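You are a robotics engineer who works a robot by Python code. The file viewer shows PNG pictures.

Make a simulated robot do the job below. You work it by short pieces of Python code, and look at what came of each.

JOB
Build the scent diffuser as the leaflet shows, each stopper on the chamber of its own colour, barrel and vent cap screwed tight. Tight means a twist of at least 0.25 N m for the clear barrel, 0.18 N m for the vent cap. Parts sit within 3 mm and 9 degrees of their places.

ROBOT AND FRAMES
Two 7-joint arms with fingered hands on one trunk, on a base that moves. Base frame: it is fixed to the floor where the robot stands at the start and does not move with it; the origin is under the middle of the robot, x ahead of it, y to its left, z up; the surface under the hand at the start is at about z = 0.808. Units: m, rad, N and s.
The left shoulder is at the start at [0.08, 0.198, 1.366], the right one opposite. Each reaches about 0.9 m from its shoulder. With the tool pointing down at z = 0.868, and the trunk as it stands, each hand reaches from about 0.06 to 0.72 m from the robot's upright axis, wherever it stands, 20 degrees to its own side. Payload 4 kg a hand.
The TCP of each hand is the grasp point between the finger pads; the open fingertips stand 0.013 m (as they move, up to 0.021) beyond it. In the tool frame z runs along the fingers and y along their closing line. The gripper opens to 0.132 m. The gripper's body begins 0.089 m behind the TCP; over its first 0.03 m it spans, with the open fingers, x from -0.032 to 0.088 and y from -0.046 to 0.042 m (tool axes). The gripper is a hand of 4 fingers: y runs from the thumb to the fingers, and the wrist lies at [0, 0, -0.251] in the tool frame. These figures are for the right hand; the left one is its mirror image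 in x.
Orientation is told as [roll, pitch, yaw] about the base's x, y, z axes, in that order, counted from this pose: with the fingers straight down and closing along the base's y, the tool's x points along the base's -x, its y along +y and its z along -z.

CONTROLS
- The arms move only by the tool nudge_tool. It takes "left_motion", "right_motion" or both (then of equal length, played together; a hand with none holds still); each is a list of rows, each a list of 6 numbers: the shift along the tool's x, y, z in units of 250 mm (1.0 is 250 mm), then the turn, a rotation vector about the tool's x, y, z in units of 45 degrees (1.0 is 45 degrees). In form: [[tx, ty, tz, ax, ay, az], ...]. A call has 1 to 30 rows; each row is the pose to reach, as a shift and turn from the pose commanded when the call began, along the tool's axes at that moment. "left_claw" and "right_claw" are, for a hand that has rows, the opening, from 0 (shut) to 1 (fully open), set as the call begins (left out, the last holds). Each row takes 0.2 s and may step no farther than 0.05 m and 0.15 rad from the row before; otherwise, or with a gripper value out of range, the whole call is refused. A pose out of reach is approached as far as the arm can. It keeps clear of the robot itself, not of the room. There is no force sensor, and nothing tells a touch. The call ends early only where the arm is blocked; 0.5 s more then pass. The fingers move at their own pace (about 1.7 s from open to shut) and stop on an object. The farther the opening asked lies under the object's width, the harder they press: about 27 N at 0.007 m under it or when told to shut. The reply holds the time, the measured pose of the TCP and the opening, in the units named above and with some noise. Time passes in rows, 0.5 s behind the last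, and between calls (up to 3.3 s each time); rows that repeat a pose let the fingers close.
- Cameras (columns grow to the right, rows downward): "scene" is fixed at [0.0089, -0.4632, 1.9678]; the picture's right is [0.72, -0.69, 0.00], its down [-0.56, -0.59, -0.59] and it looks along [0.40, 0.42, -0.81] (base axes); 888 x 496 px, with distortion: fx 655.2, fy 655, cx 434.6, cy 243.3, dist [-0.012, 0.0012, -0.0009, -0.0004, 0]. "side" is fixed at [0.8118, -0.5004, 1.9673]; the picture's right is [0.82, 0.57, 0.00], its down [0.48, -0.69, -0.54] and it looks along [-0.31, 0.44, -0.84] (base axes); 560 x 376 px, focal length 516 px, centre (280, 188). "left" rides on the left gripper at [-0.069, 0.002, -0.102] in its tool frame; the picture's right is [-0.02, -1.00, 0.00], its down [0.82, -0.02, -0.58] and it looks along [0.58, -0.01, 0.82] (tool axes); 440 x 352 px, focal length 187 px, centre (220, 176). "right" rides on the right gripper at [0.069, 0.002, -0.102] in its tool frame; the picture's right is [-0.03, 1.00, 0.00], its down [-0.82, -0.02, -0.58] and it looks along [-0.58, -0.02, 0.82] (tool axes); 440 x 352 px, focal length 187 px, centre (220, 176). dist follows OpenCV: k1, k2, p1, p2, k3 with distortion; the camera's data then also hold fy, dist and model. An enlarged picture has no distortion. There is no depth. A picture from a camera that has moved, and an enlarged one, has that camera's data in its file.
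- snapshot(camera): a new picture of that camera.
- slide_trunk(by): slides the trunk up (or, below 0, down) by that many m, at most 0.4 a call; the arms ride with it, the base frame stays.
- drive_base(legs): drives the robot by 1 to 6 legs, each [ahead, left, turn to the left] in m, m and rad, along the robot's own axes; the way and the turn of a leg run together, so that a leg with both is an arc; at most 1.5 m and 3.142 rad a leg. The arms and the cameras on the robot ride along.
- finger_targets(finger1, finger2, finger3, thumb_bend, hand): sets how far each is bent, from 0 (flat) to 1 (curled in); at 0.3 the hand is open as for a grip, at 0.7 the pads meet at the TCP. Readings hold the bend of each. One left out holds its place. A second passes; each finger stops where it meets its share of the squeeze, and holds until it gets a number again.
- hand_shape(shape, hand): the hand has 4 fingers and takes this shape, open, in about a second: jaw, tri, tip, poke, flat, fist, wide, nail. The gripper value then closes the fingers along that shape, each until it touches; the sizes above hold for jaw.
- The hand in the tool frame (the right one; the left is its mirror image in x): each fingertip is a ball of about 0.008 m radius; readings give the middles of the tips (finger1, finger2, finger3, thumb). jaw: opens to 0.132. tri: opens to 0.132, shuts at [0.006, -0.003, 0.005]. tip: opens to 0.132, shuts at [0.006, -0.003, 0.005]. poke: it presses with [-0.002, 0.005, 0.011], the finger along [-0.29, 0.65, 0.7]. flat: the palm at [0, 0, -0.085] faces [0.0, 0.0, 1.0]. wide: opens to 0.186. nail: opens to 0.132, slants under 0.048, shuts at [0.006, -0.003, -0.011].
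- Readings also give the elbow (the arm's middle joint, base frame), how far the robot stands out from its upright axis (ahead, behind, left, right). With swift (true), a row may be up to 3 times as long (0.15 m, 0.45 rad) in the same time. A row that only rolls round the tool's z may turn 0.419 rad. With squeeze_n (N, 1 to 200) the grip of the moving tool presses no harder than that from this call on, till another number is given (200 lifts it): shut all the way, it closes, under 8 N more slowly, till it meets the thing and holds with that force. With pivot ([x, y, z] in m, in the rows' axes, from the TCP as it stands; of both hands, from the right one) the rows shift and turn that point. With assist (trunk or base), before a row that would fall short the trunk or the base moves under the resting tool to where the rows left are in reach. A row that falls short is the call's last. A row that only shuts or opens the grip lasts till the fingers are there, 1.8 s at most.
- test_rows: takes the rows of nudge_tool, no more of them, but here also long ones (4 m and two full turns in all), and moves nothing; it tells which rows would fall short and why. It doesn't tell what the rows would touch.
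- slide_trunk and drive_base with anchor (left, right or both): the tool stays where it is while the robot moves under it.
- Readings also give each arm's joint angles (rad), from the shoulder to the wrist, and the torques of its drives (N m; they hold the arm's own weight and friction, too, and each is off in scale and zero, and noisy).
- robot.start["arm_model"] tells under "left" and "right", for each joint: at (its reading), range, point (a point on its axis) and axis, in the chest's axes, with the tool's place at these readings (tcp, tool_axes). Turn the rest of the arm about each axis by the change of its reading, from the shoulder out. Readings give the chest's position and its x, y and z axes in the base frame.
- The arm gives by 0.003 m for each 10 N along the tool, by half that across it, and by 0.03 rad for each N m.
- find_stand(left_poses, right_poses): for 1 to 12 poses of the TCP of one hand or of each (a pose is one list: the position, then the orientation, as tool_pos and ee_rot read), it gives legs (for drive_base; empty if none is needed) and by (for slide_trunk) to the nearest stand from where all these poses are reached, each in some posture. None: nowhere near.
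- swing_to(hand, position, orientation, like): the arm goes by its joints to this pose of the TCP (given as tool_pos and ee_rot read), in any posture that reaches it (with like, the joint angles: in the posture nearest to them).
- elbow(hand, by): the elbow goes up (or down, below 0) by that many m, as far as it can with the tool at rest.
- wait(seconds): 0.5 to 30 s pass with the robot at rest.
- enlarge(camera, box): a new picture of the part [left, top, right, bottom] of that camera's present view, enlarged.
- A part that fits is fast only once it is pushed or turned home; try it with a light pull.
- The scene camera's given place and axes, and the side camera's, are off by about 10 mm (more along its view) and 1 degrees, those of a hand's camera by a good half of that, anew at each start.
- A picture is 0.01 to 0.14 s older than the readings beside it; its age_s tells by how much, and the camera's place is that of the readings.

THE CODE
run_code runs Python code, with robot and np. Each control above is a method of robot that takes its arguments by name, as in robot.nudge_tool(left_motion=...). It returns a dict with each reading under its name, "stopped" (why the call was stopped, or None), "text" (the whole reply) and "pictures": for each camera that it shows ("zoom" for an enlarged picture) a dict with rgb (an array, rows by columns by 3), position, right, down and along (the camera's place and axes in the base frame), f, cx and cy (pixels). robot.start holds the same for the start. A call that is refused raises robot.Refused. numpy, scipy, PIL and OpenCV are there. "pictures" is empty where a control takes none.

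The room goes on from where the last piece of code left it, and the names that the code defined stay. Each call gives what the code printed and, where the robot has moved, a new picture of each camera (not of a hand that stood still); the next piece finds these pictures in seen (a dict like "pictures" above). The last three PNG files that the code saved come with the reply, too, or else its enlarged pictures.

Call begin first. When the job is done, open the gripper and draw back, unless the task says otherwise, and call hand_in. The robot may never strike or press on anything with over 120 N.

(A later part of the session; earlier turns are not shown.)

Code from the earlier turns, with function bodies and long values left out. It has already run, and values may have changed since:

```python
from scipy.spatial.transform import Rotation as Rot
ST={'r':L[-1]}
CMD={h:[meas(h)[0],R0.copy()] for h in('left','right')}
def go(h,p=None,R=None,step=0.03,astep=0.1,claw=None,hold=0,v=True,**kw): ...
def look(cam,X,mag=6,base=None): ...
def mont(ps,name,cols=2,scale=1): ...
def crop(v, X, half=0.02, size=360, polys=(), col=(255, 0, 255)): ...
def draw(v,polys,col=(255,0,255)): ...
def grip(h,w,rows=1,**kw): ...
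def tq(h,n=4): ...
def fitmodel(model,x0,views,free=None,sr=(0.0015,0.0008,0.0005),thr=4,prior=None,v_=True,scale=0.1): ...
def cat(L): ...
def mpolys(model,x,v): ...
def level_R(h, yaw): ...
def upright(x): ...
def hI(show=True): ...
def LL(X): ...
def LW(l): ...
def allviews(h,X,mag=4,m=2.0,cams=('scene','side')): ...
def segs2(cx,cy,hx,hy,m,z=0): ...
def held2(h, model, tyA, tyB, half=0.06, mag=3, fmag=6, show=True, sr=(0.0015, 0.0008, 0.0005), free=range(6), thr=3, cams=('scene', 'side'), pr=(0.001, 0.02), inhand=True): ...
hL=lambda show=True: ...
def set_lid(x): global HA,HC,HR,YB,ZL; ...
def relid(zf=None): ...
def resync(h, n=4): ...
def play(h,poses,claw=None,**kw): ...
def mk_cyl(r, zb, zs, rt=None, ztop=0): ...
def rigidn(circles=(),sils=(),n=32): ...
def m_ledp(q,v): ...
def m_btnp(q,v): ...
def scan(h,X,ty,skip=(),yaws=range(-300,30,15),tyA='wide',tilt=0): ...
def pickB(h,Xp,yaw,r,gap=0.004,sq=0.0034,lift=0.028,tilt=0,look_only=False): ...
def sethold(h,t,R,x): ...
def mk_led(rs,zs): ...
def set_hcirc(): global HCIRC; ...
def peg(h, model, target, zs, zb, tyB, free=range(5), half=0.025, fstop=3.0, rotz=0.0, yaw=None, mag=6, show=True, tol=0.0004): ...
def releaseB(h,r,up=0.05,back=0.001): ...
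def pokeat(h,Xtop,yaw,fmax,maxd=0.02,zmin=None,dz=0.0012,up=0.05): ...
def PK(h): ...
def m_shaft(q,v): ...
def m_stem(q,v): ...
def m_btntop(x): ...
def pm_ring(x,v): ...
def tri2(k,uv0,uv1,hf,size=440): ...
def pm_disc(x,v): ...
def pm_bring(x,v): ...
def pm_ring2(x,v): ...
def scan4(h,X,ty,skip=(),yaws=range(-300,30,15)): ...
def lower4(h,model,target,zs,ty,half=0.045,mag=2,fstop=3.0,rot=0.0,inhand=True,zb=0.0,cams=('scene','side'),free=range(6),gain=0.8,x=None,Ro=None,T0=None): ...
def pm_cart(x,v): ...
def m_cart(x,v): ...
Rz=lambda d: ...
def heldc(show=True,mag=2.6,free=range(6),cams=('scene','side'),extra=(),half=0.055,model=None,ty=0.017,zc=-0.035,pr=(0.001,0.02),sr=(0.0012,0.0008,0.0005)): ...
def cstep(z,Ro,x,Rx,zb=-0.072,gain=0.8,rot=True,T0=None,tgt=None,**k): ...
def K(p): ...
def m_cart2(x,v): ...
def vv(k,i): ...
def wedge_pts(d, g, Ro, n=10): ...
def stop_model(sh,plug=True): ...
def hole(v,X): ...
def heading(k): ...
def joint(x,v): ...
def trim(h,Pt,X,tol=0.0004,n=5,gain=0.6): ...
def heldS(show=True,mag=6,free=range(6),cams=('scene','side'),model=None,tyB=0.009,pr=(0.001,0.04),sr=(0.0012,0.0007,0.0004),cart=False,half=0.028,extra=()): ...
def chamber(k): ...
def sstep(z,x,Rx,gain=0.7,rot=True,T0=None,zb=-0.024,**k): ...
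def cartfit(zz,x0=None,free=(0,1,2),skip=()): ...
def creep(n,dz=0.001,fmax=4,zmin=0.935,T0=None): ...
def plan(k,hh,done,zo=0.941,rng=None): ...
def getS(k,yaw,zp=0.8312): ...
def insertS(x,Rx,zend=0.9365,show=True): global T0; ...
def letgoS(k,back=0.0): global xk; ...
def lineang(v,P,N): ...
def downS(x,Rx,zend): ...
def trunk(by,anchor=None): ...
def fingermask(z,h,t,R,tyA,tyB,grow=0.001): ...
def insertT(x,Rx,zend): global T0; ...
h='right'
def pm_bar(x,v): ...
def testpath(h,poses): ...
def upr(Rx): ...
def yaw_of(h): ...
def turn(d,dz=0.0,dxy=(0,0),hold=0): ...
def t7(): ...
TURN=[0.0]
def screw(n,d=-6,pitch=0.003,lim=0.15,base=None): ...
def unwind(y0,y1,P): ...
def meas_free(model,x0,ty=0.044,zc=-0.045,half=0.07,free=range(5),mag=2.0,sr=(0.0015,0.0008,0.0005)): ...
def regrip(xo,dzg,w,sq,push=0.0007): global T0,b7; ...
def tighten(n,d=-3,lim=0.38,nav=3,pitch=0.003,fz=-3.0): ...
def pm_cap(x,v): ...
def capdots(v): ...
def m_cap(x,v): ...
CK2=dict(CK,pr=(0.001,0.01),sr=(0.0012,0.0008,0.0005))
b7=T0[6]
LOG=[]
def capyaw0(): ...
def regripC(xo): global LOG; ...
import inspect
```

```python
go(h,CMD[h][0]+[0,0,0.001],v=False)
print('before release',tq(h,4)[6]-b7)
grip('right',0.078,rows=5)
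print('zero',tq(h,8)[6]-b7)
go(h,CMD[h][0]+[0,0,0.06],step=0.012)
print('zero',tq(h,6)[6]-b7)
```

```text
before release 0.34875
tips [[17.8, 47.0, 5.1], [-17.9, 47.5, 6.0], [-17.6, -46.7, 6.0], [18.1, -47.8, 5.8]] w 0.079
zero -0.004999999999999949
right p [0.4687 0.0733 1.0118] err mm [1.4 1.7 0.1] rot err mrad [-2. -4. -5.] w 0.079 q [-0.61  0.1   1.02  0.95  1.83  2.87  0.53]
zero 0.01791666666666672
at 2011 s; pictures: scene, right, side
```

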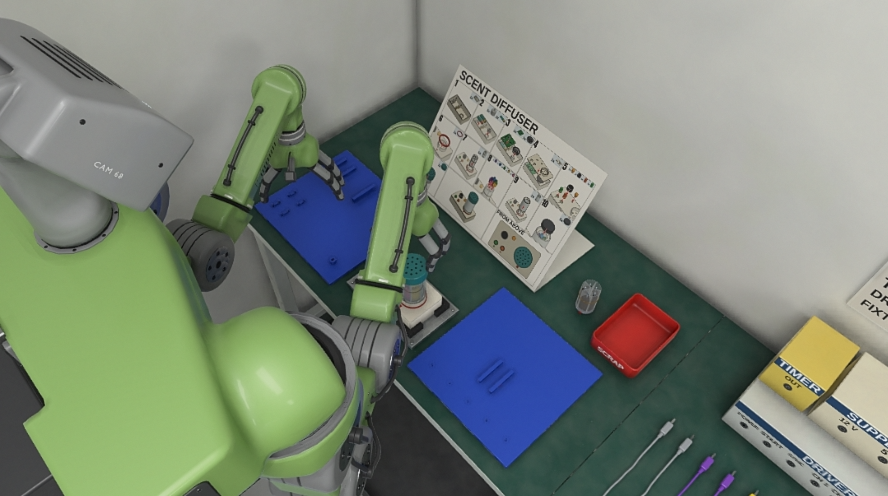

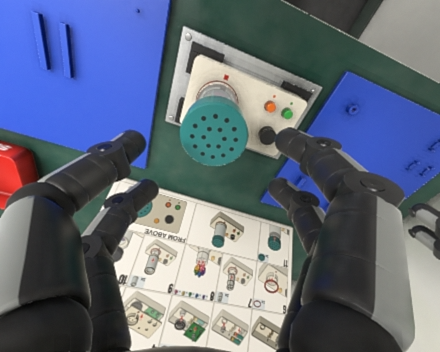

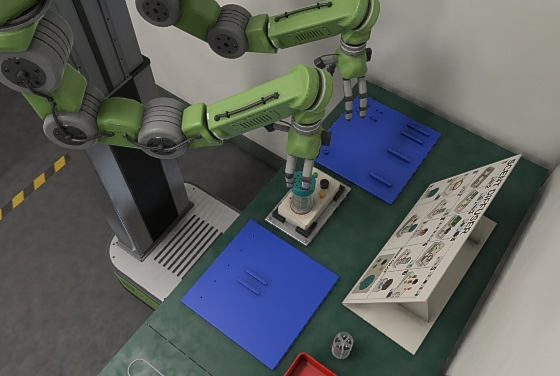

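```python
go(h,[0.48,-0.10,1.01],step=0.025)
go(h,[0.48,-0.30,1.01],step=0.03,claw=1.0,hold=3)
from PIL import Image
X=np.array([0.4678,0.10,0.885])
a=look('scene',X,6); b=look('side',X,6)
ia=Image.fromarray(a['rgb']); ib=Image.fromarray(b['rgb'])
ia.resize((ia.width*2,ia.height*2),Image.LANCZOS).save('fa.png')
ib.resize((ib.width*2,ib.height*2),Image.LANCZOS).save('fb.png')
r=robot.enlarge(camera='scene',box=[410,150,620,295])
z=r['pictures']['zoom']['rgb']; im=Image.fromarray(z); im.resize((im.width*2,im.height*2),Image.LANCZOS).save('fc.png')
```

```text
right p [ 0.479  -0.0986  1.011 ] err mm [-1.   1.4  1. ] rot err mrad [-2. -4. -5.] w 0.079 q [-0.24 -0.26  1.35  0.97  1.85  2.85  0.18]
right p [ 0.4789 -0.2976  1.0112] err mm [-1.1  2.4  1.2] rot err mrad [-2. -4. -5.] w 0.132 q [ 0.25 -0.29  1.42  0.9   1.96  2.74 -0.21]
at 2016 s; pictures: scene, right, side, fa.png, fb.png, fc.png
```

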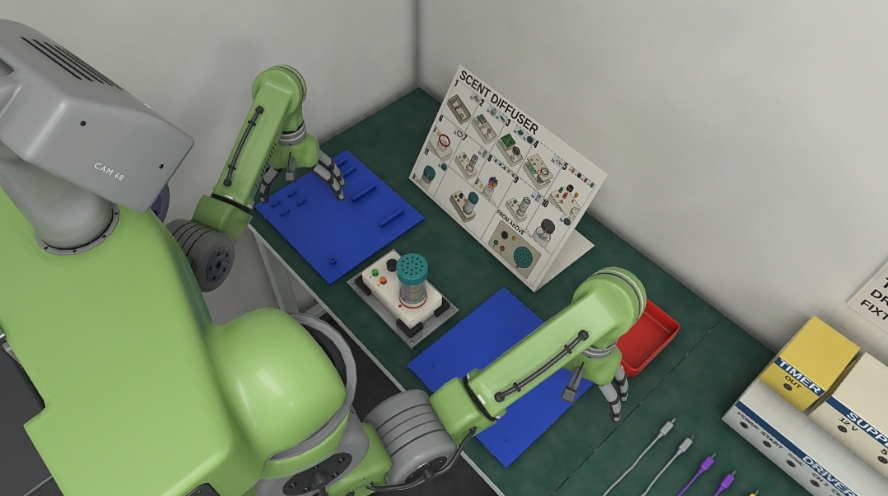

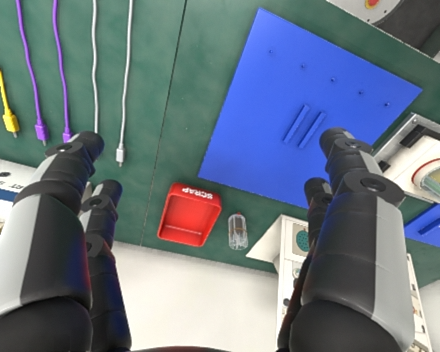

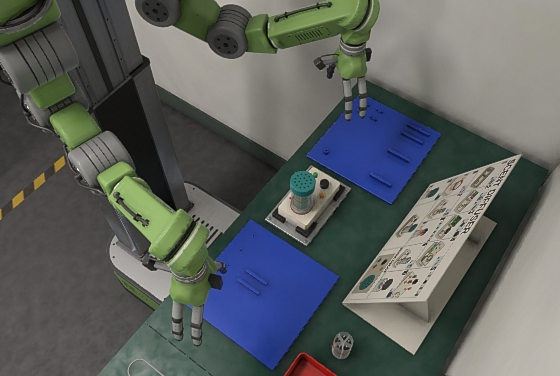

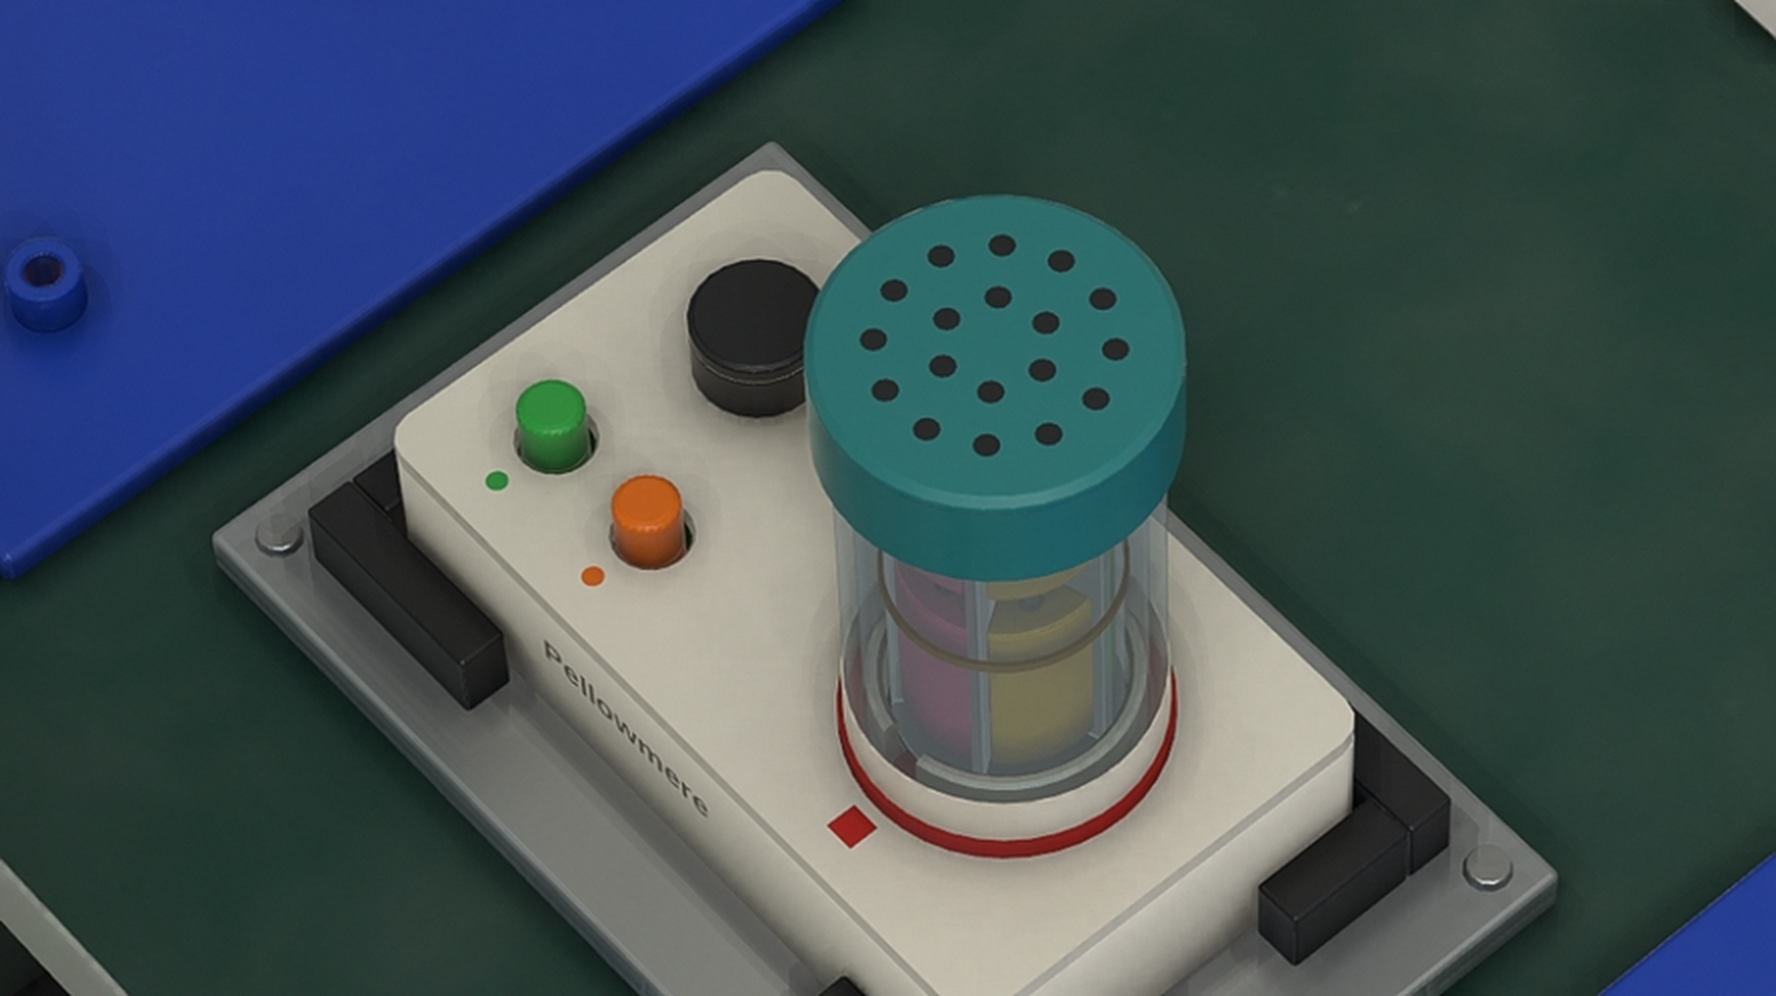

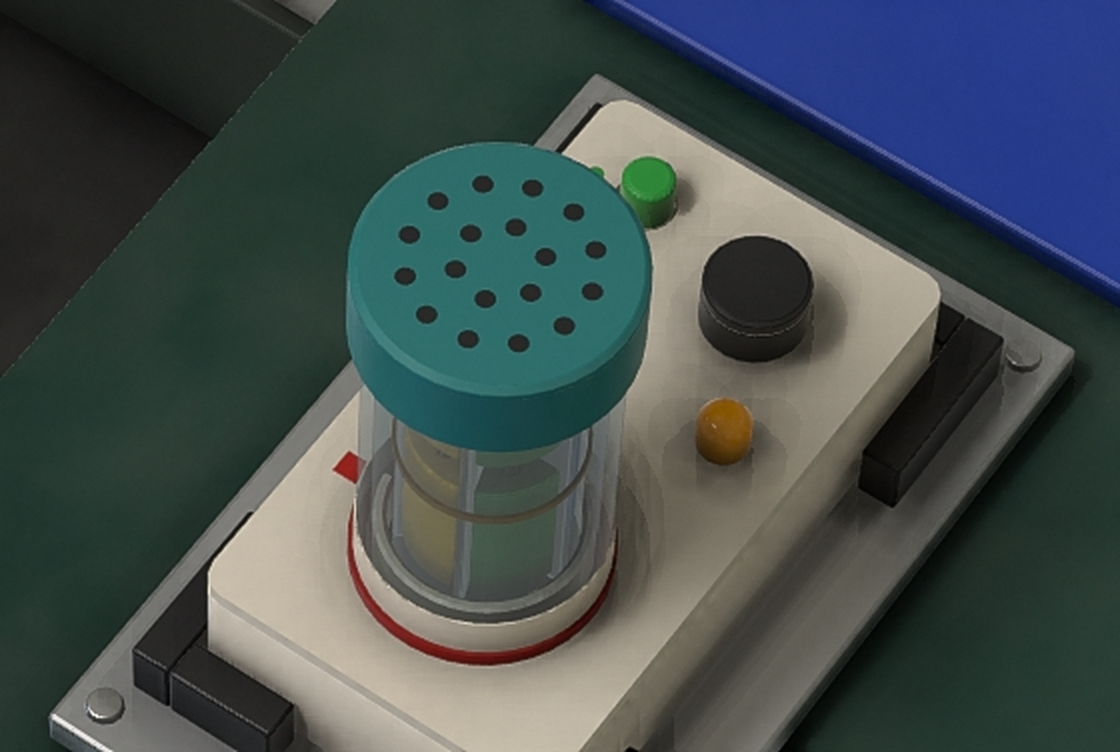

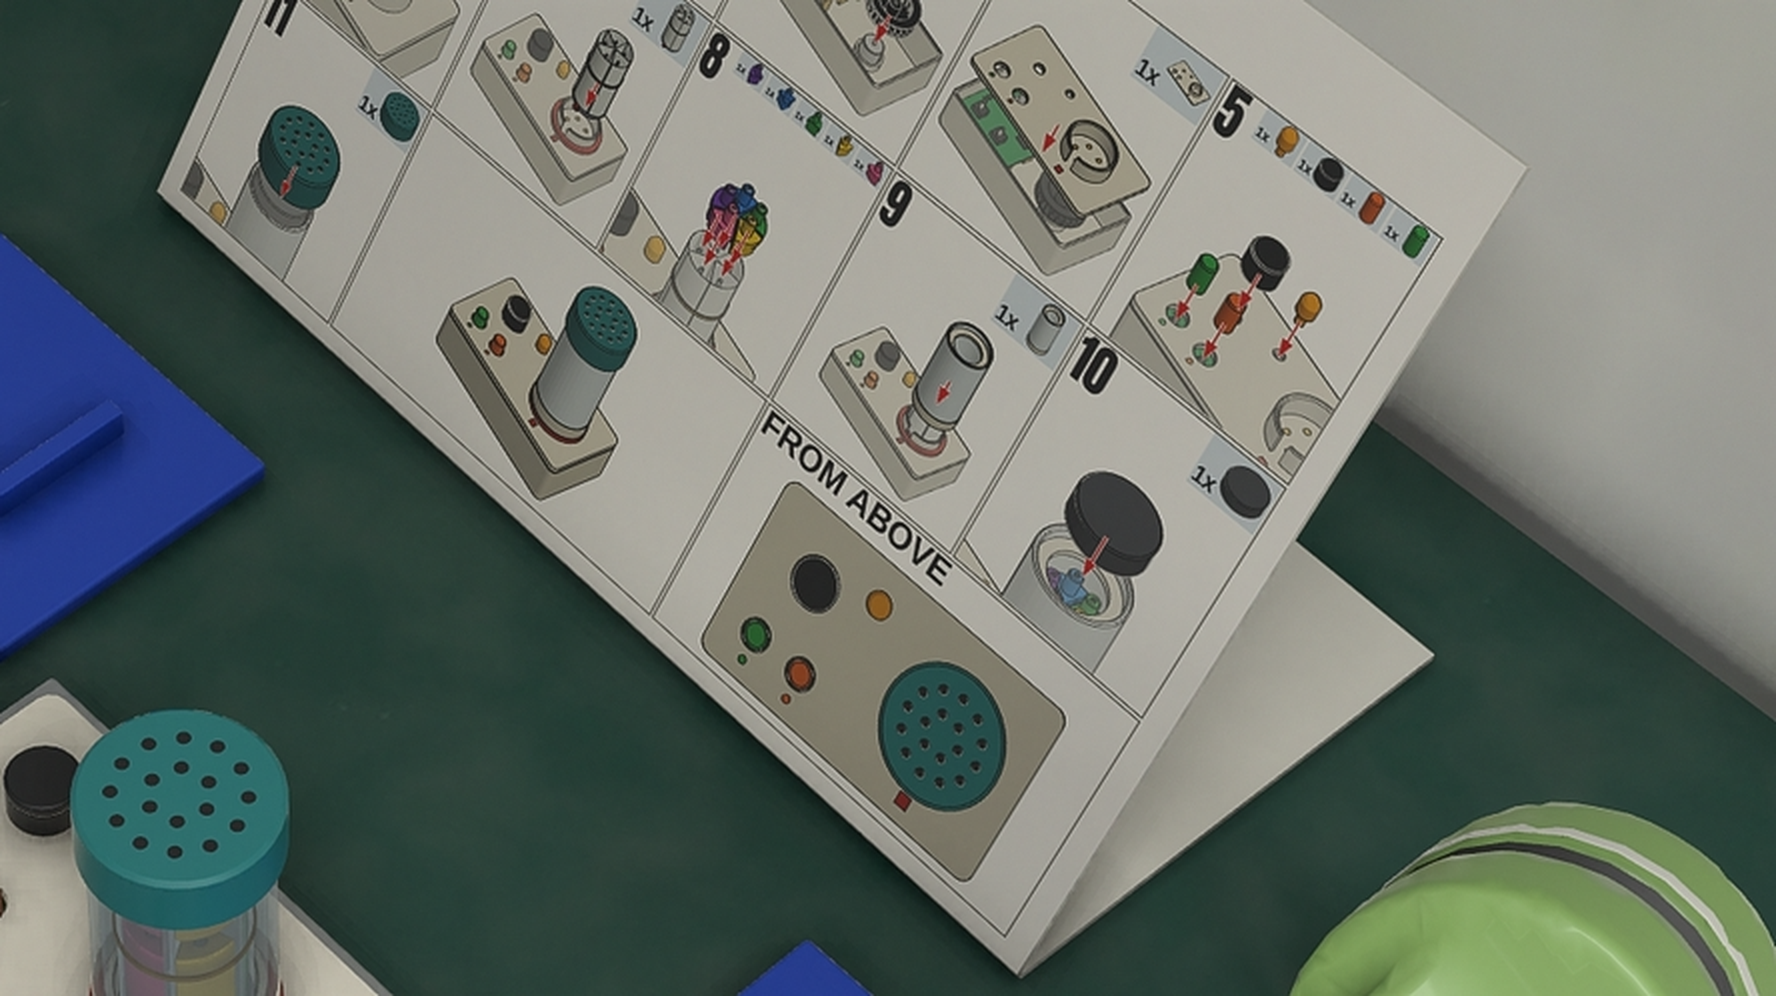

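```python
Xc=np.array([0.4678,0.0729,0.9595])
zz=[look(c,Xc+[0,0,-0.03],6) for c in('scene','side')]
x0=np.r_[Xc,0,0,np.radians(164.4)]
y=fitmodel(m_cap,x0,zz,free=range(6),sr=(0.0012,0.0008,0.0005),thr=2,v_=False,prior=[0.002]*3+[0.02]*3)
Rx=Rot.from_rotvec(y[3:6]).as_matrix();print(np.round(y[:3]*1e3,2),np.round(np.degrees(Rx[:2,2]),2),np.degrees(np.arctan2(Rx[1,0],Rx[0,0])))
mont([draw(crop(z,Xc+[0,0,-0.02],0.06,600),mpolys(m_cap,y,z)) for z in zz],'a.png',2)
r=robot.enlarge(camera='scene',box=[420,180,520,236])
z=r['pictures']['zoom']['rgb']; im=Image.fromarray(z); im.resize((im.width*2,im.height*2),Image.LANCZOS).save('fc.png')
```

```text
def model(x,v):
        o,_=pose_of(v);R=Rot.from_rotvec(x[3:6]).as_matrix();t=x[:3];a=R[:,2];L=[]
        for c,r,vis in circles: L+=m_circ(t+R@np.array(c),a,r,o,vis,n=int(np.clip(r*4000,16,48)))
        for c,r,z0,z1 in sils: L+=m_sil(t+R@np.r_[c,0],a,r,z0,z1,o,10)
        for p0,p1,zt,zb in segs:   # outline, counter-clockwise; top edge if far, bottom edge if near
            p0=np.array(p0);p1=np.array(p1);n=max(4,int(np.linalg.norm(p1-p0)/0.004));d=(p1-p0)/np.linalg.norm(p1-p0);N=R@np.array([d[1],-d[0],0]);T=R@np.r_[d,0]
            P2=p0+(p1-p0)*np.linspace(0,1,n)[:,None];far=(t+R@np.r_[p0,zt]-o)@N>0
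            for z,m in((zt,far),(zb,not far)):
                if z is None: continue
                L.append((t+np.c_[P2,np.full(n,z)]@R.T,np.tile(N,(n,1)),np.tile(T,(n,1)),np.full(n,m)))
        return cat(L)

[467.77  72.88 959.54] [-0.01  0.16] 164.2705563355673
at 2016 s; pictures: a.png, fc.png
```

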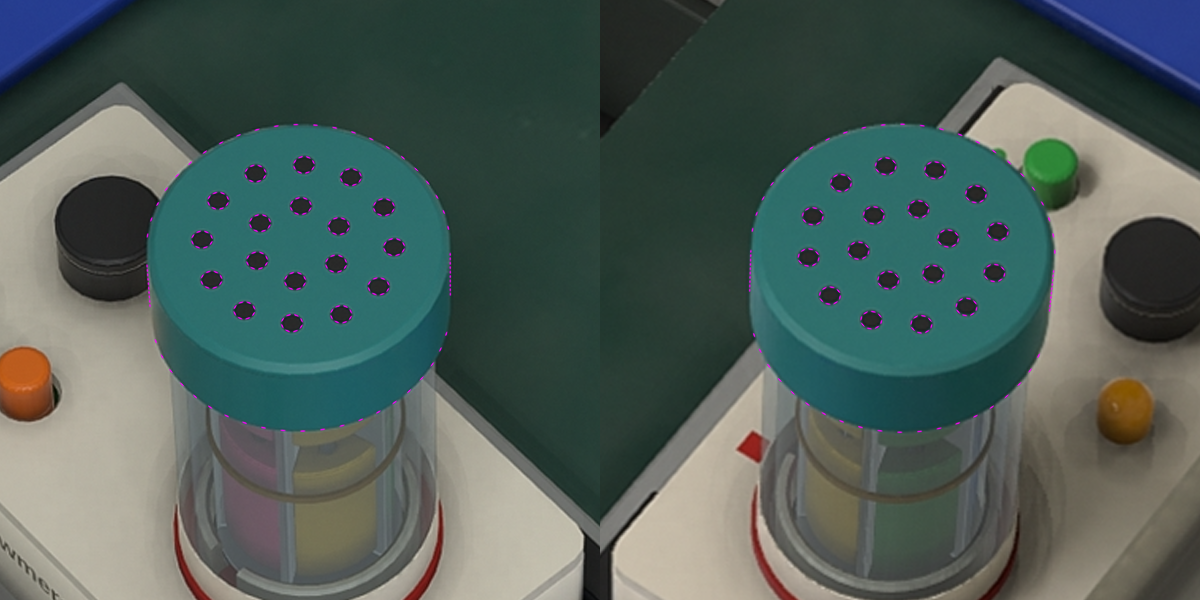

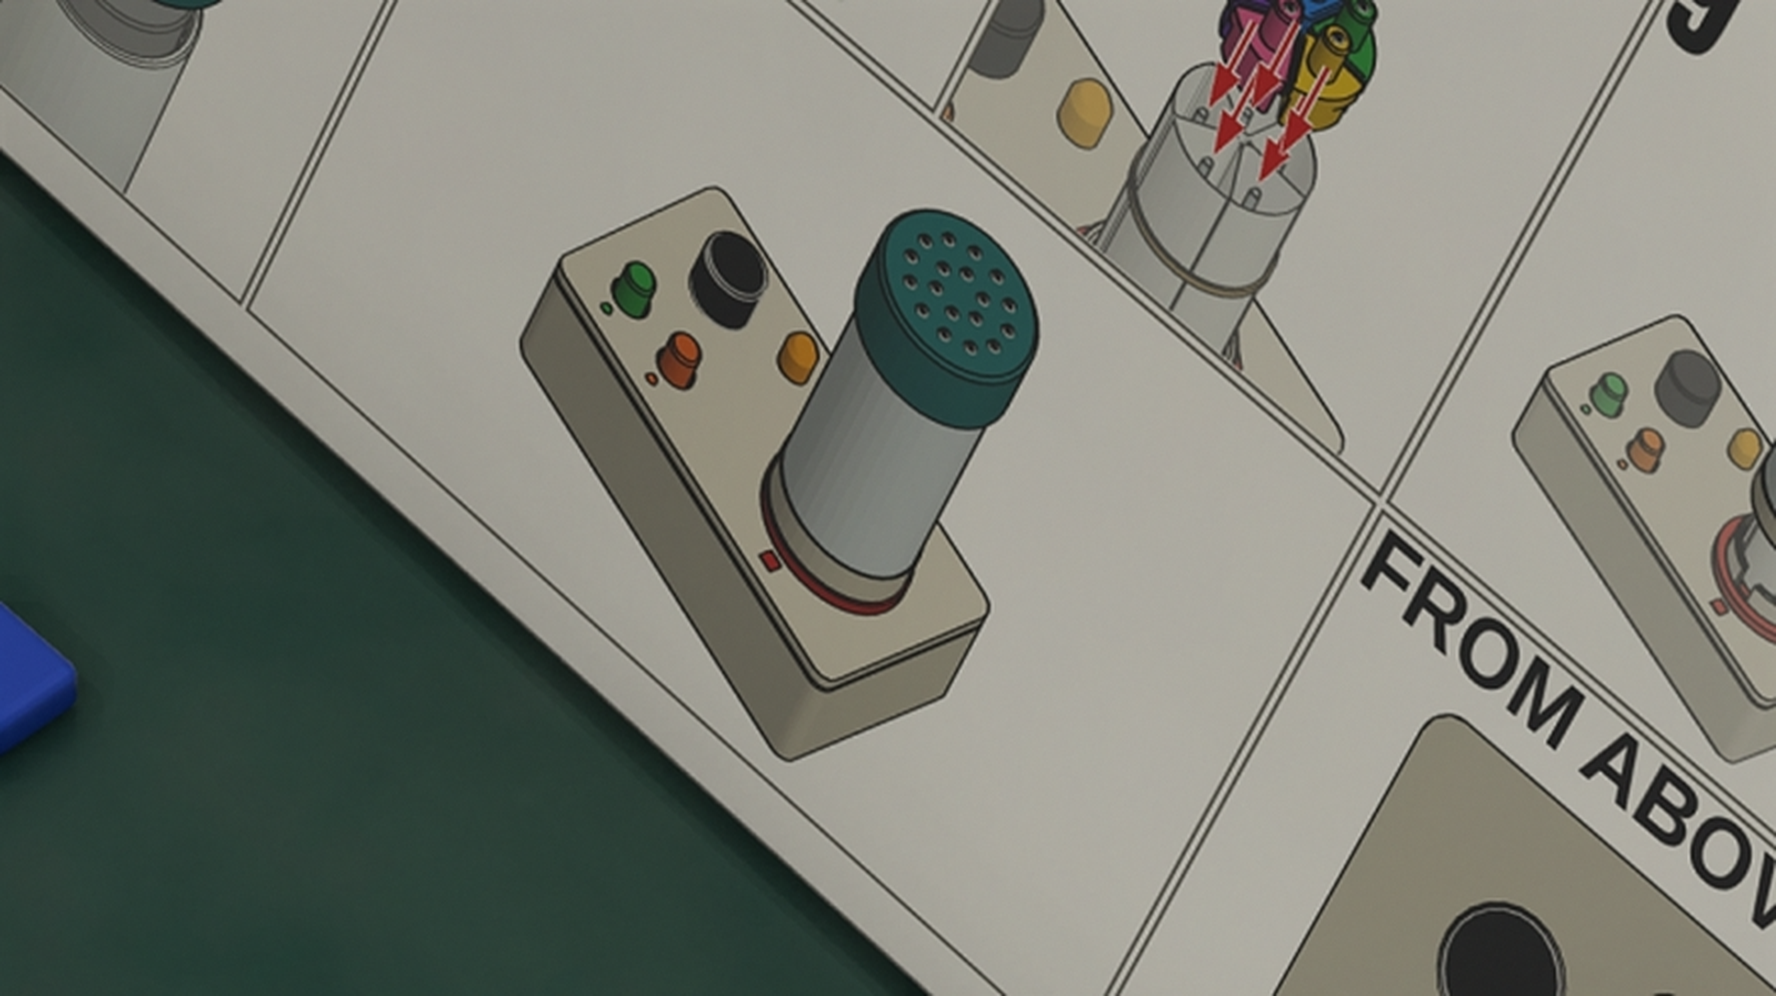

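Request:
hand_in()

```text
Handed in.
```

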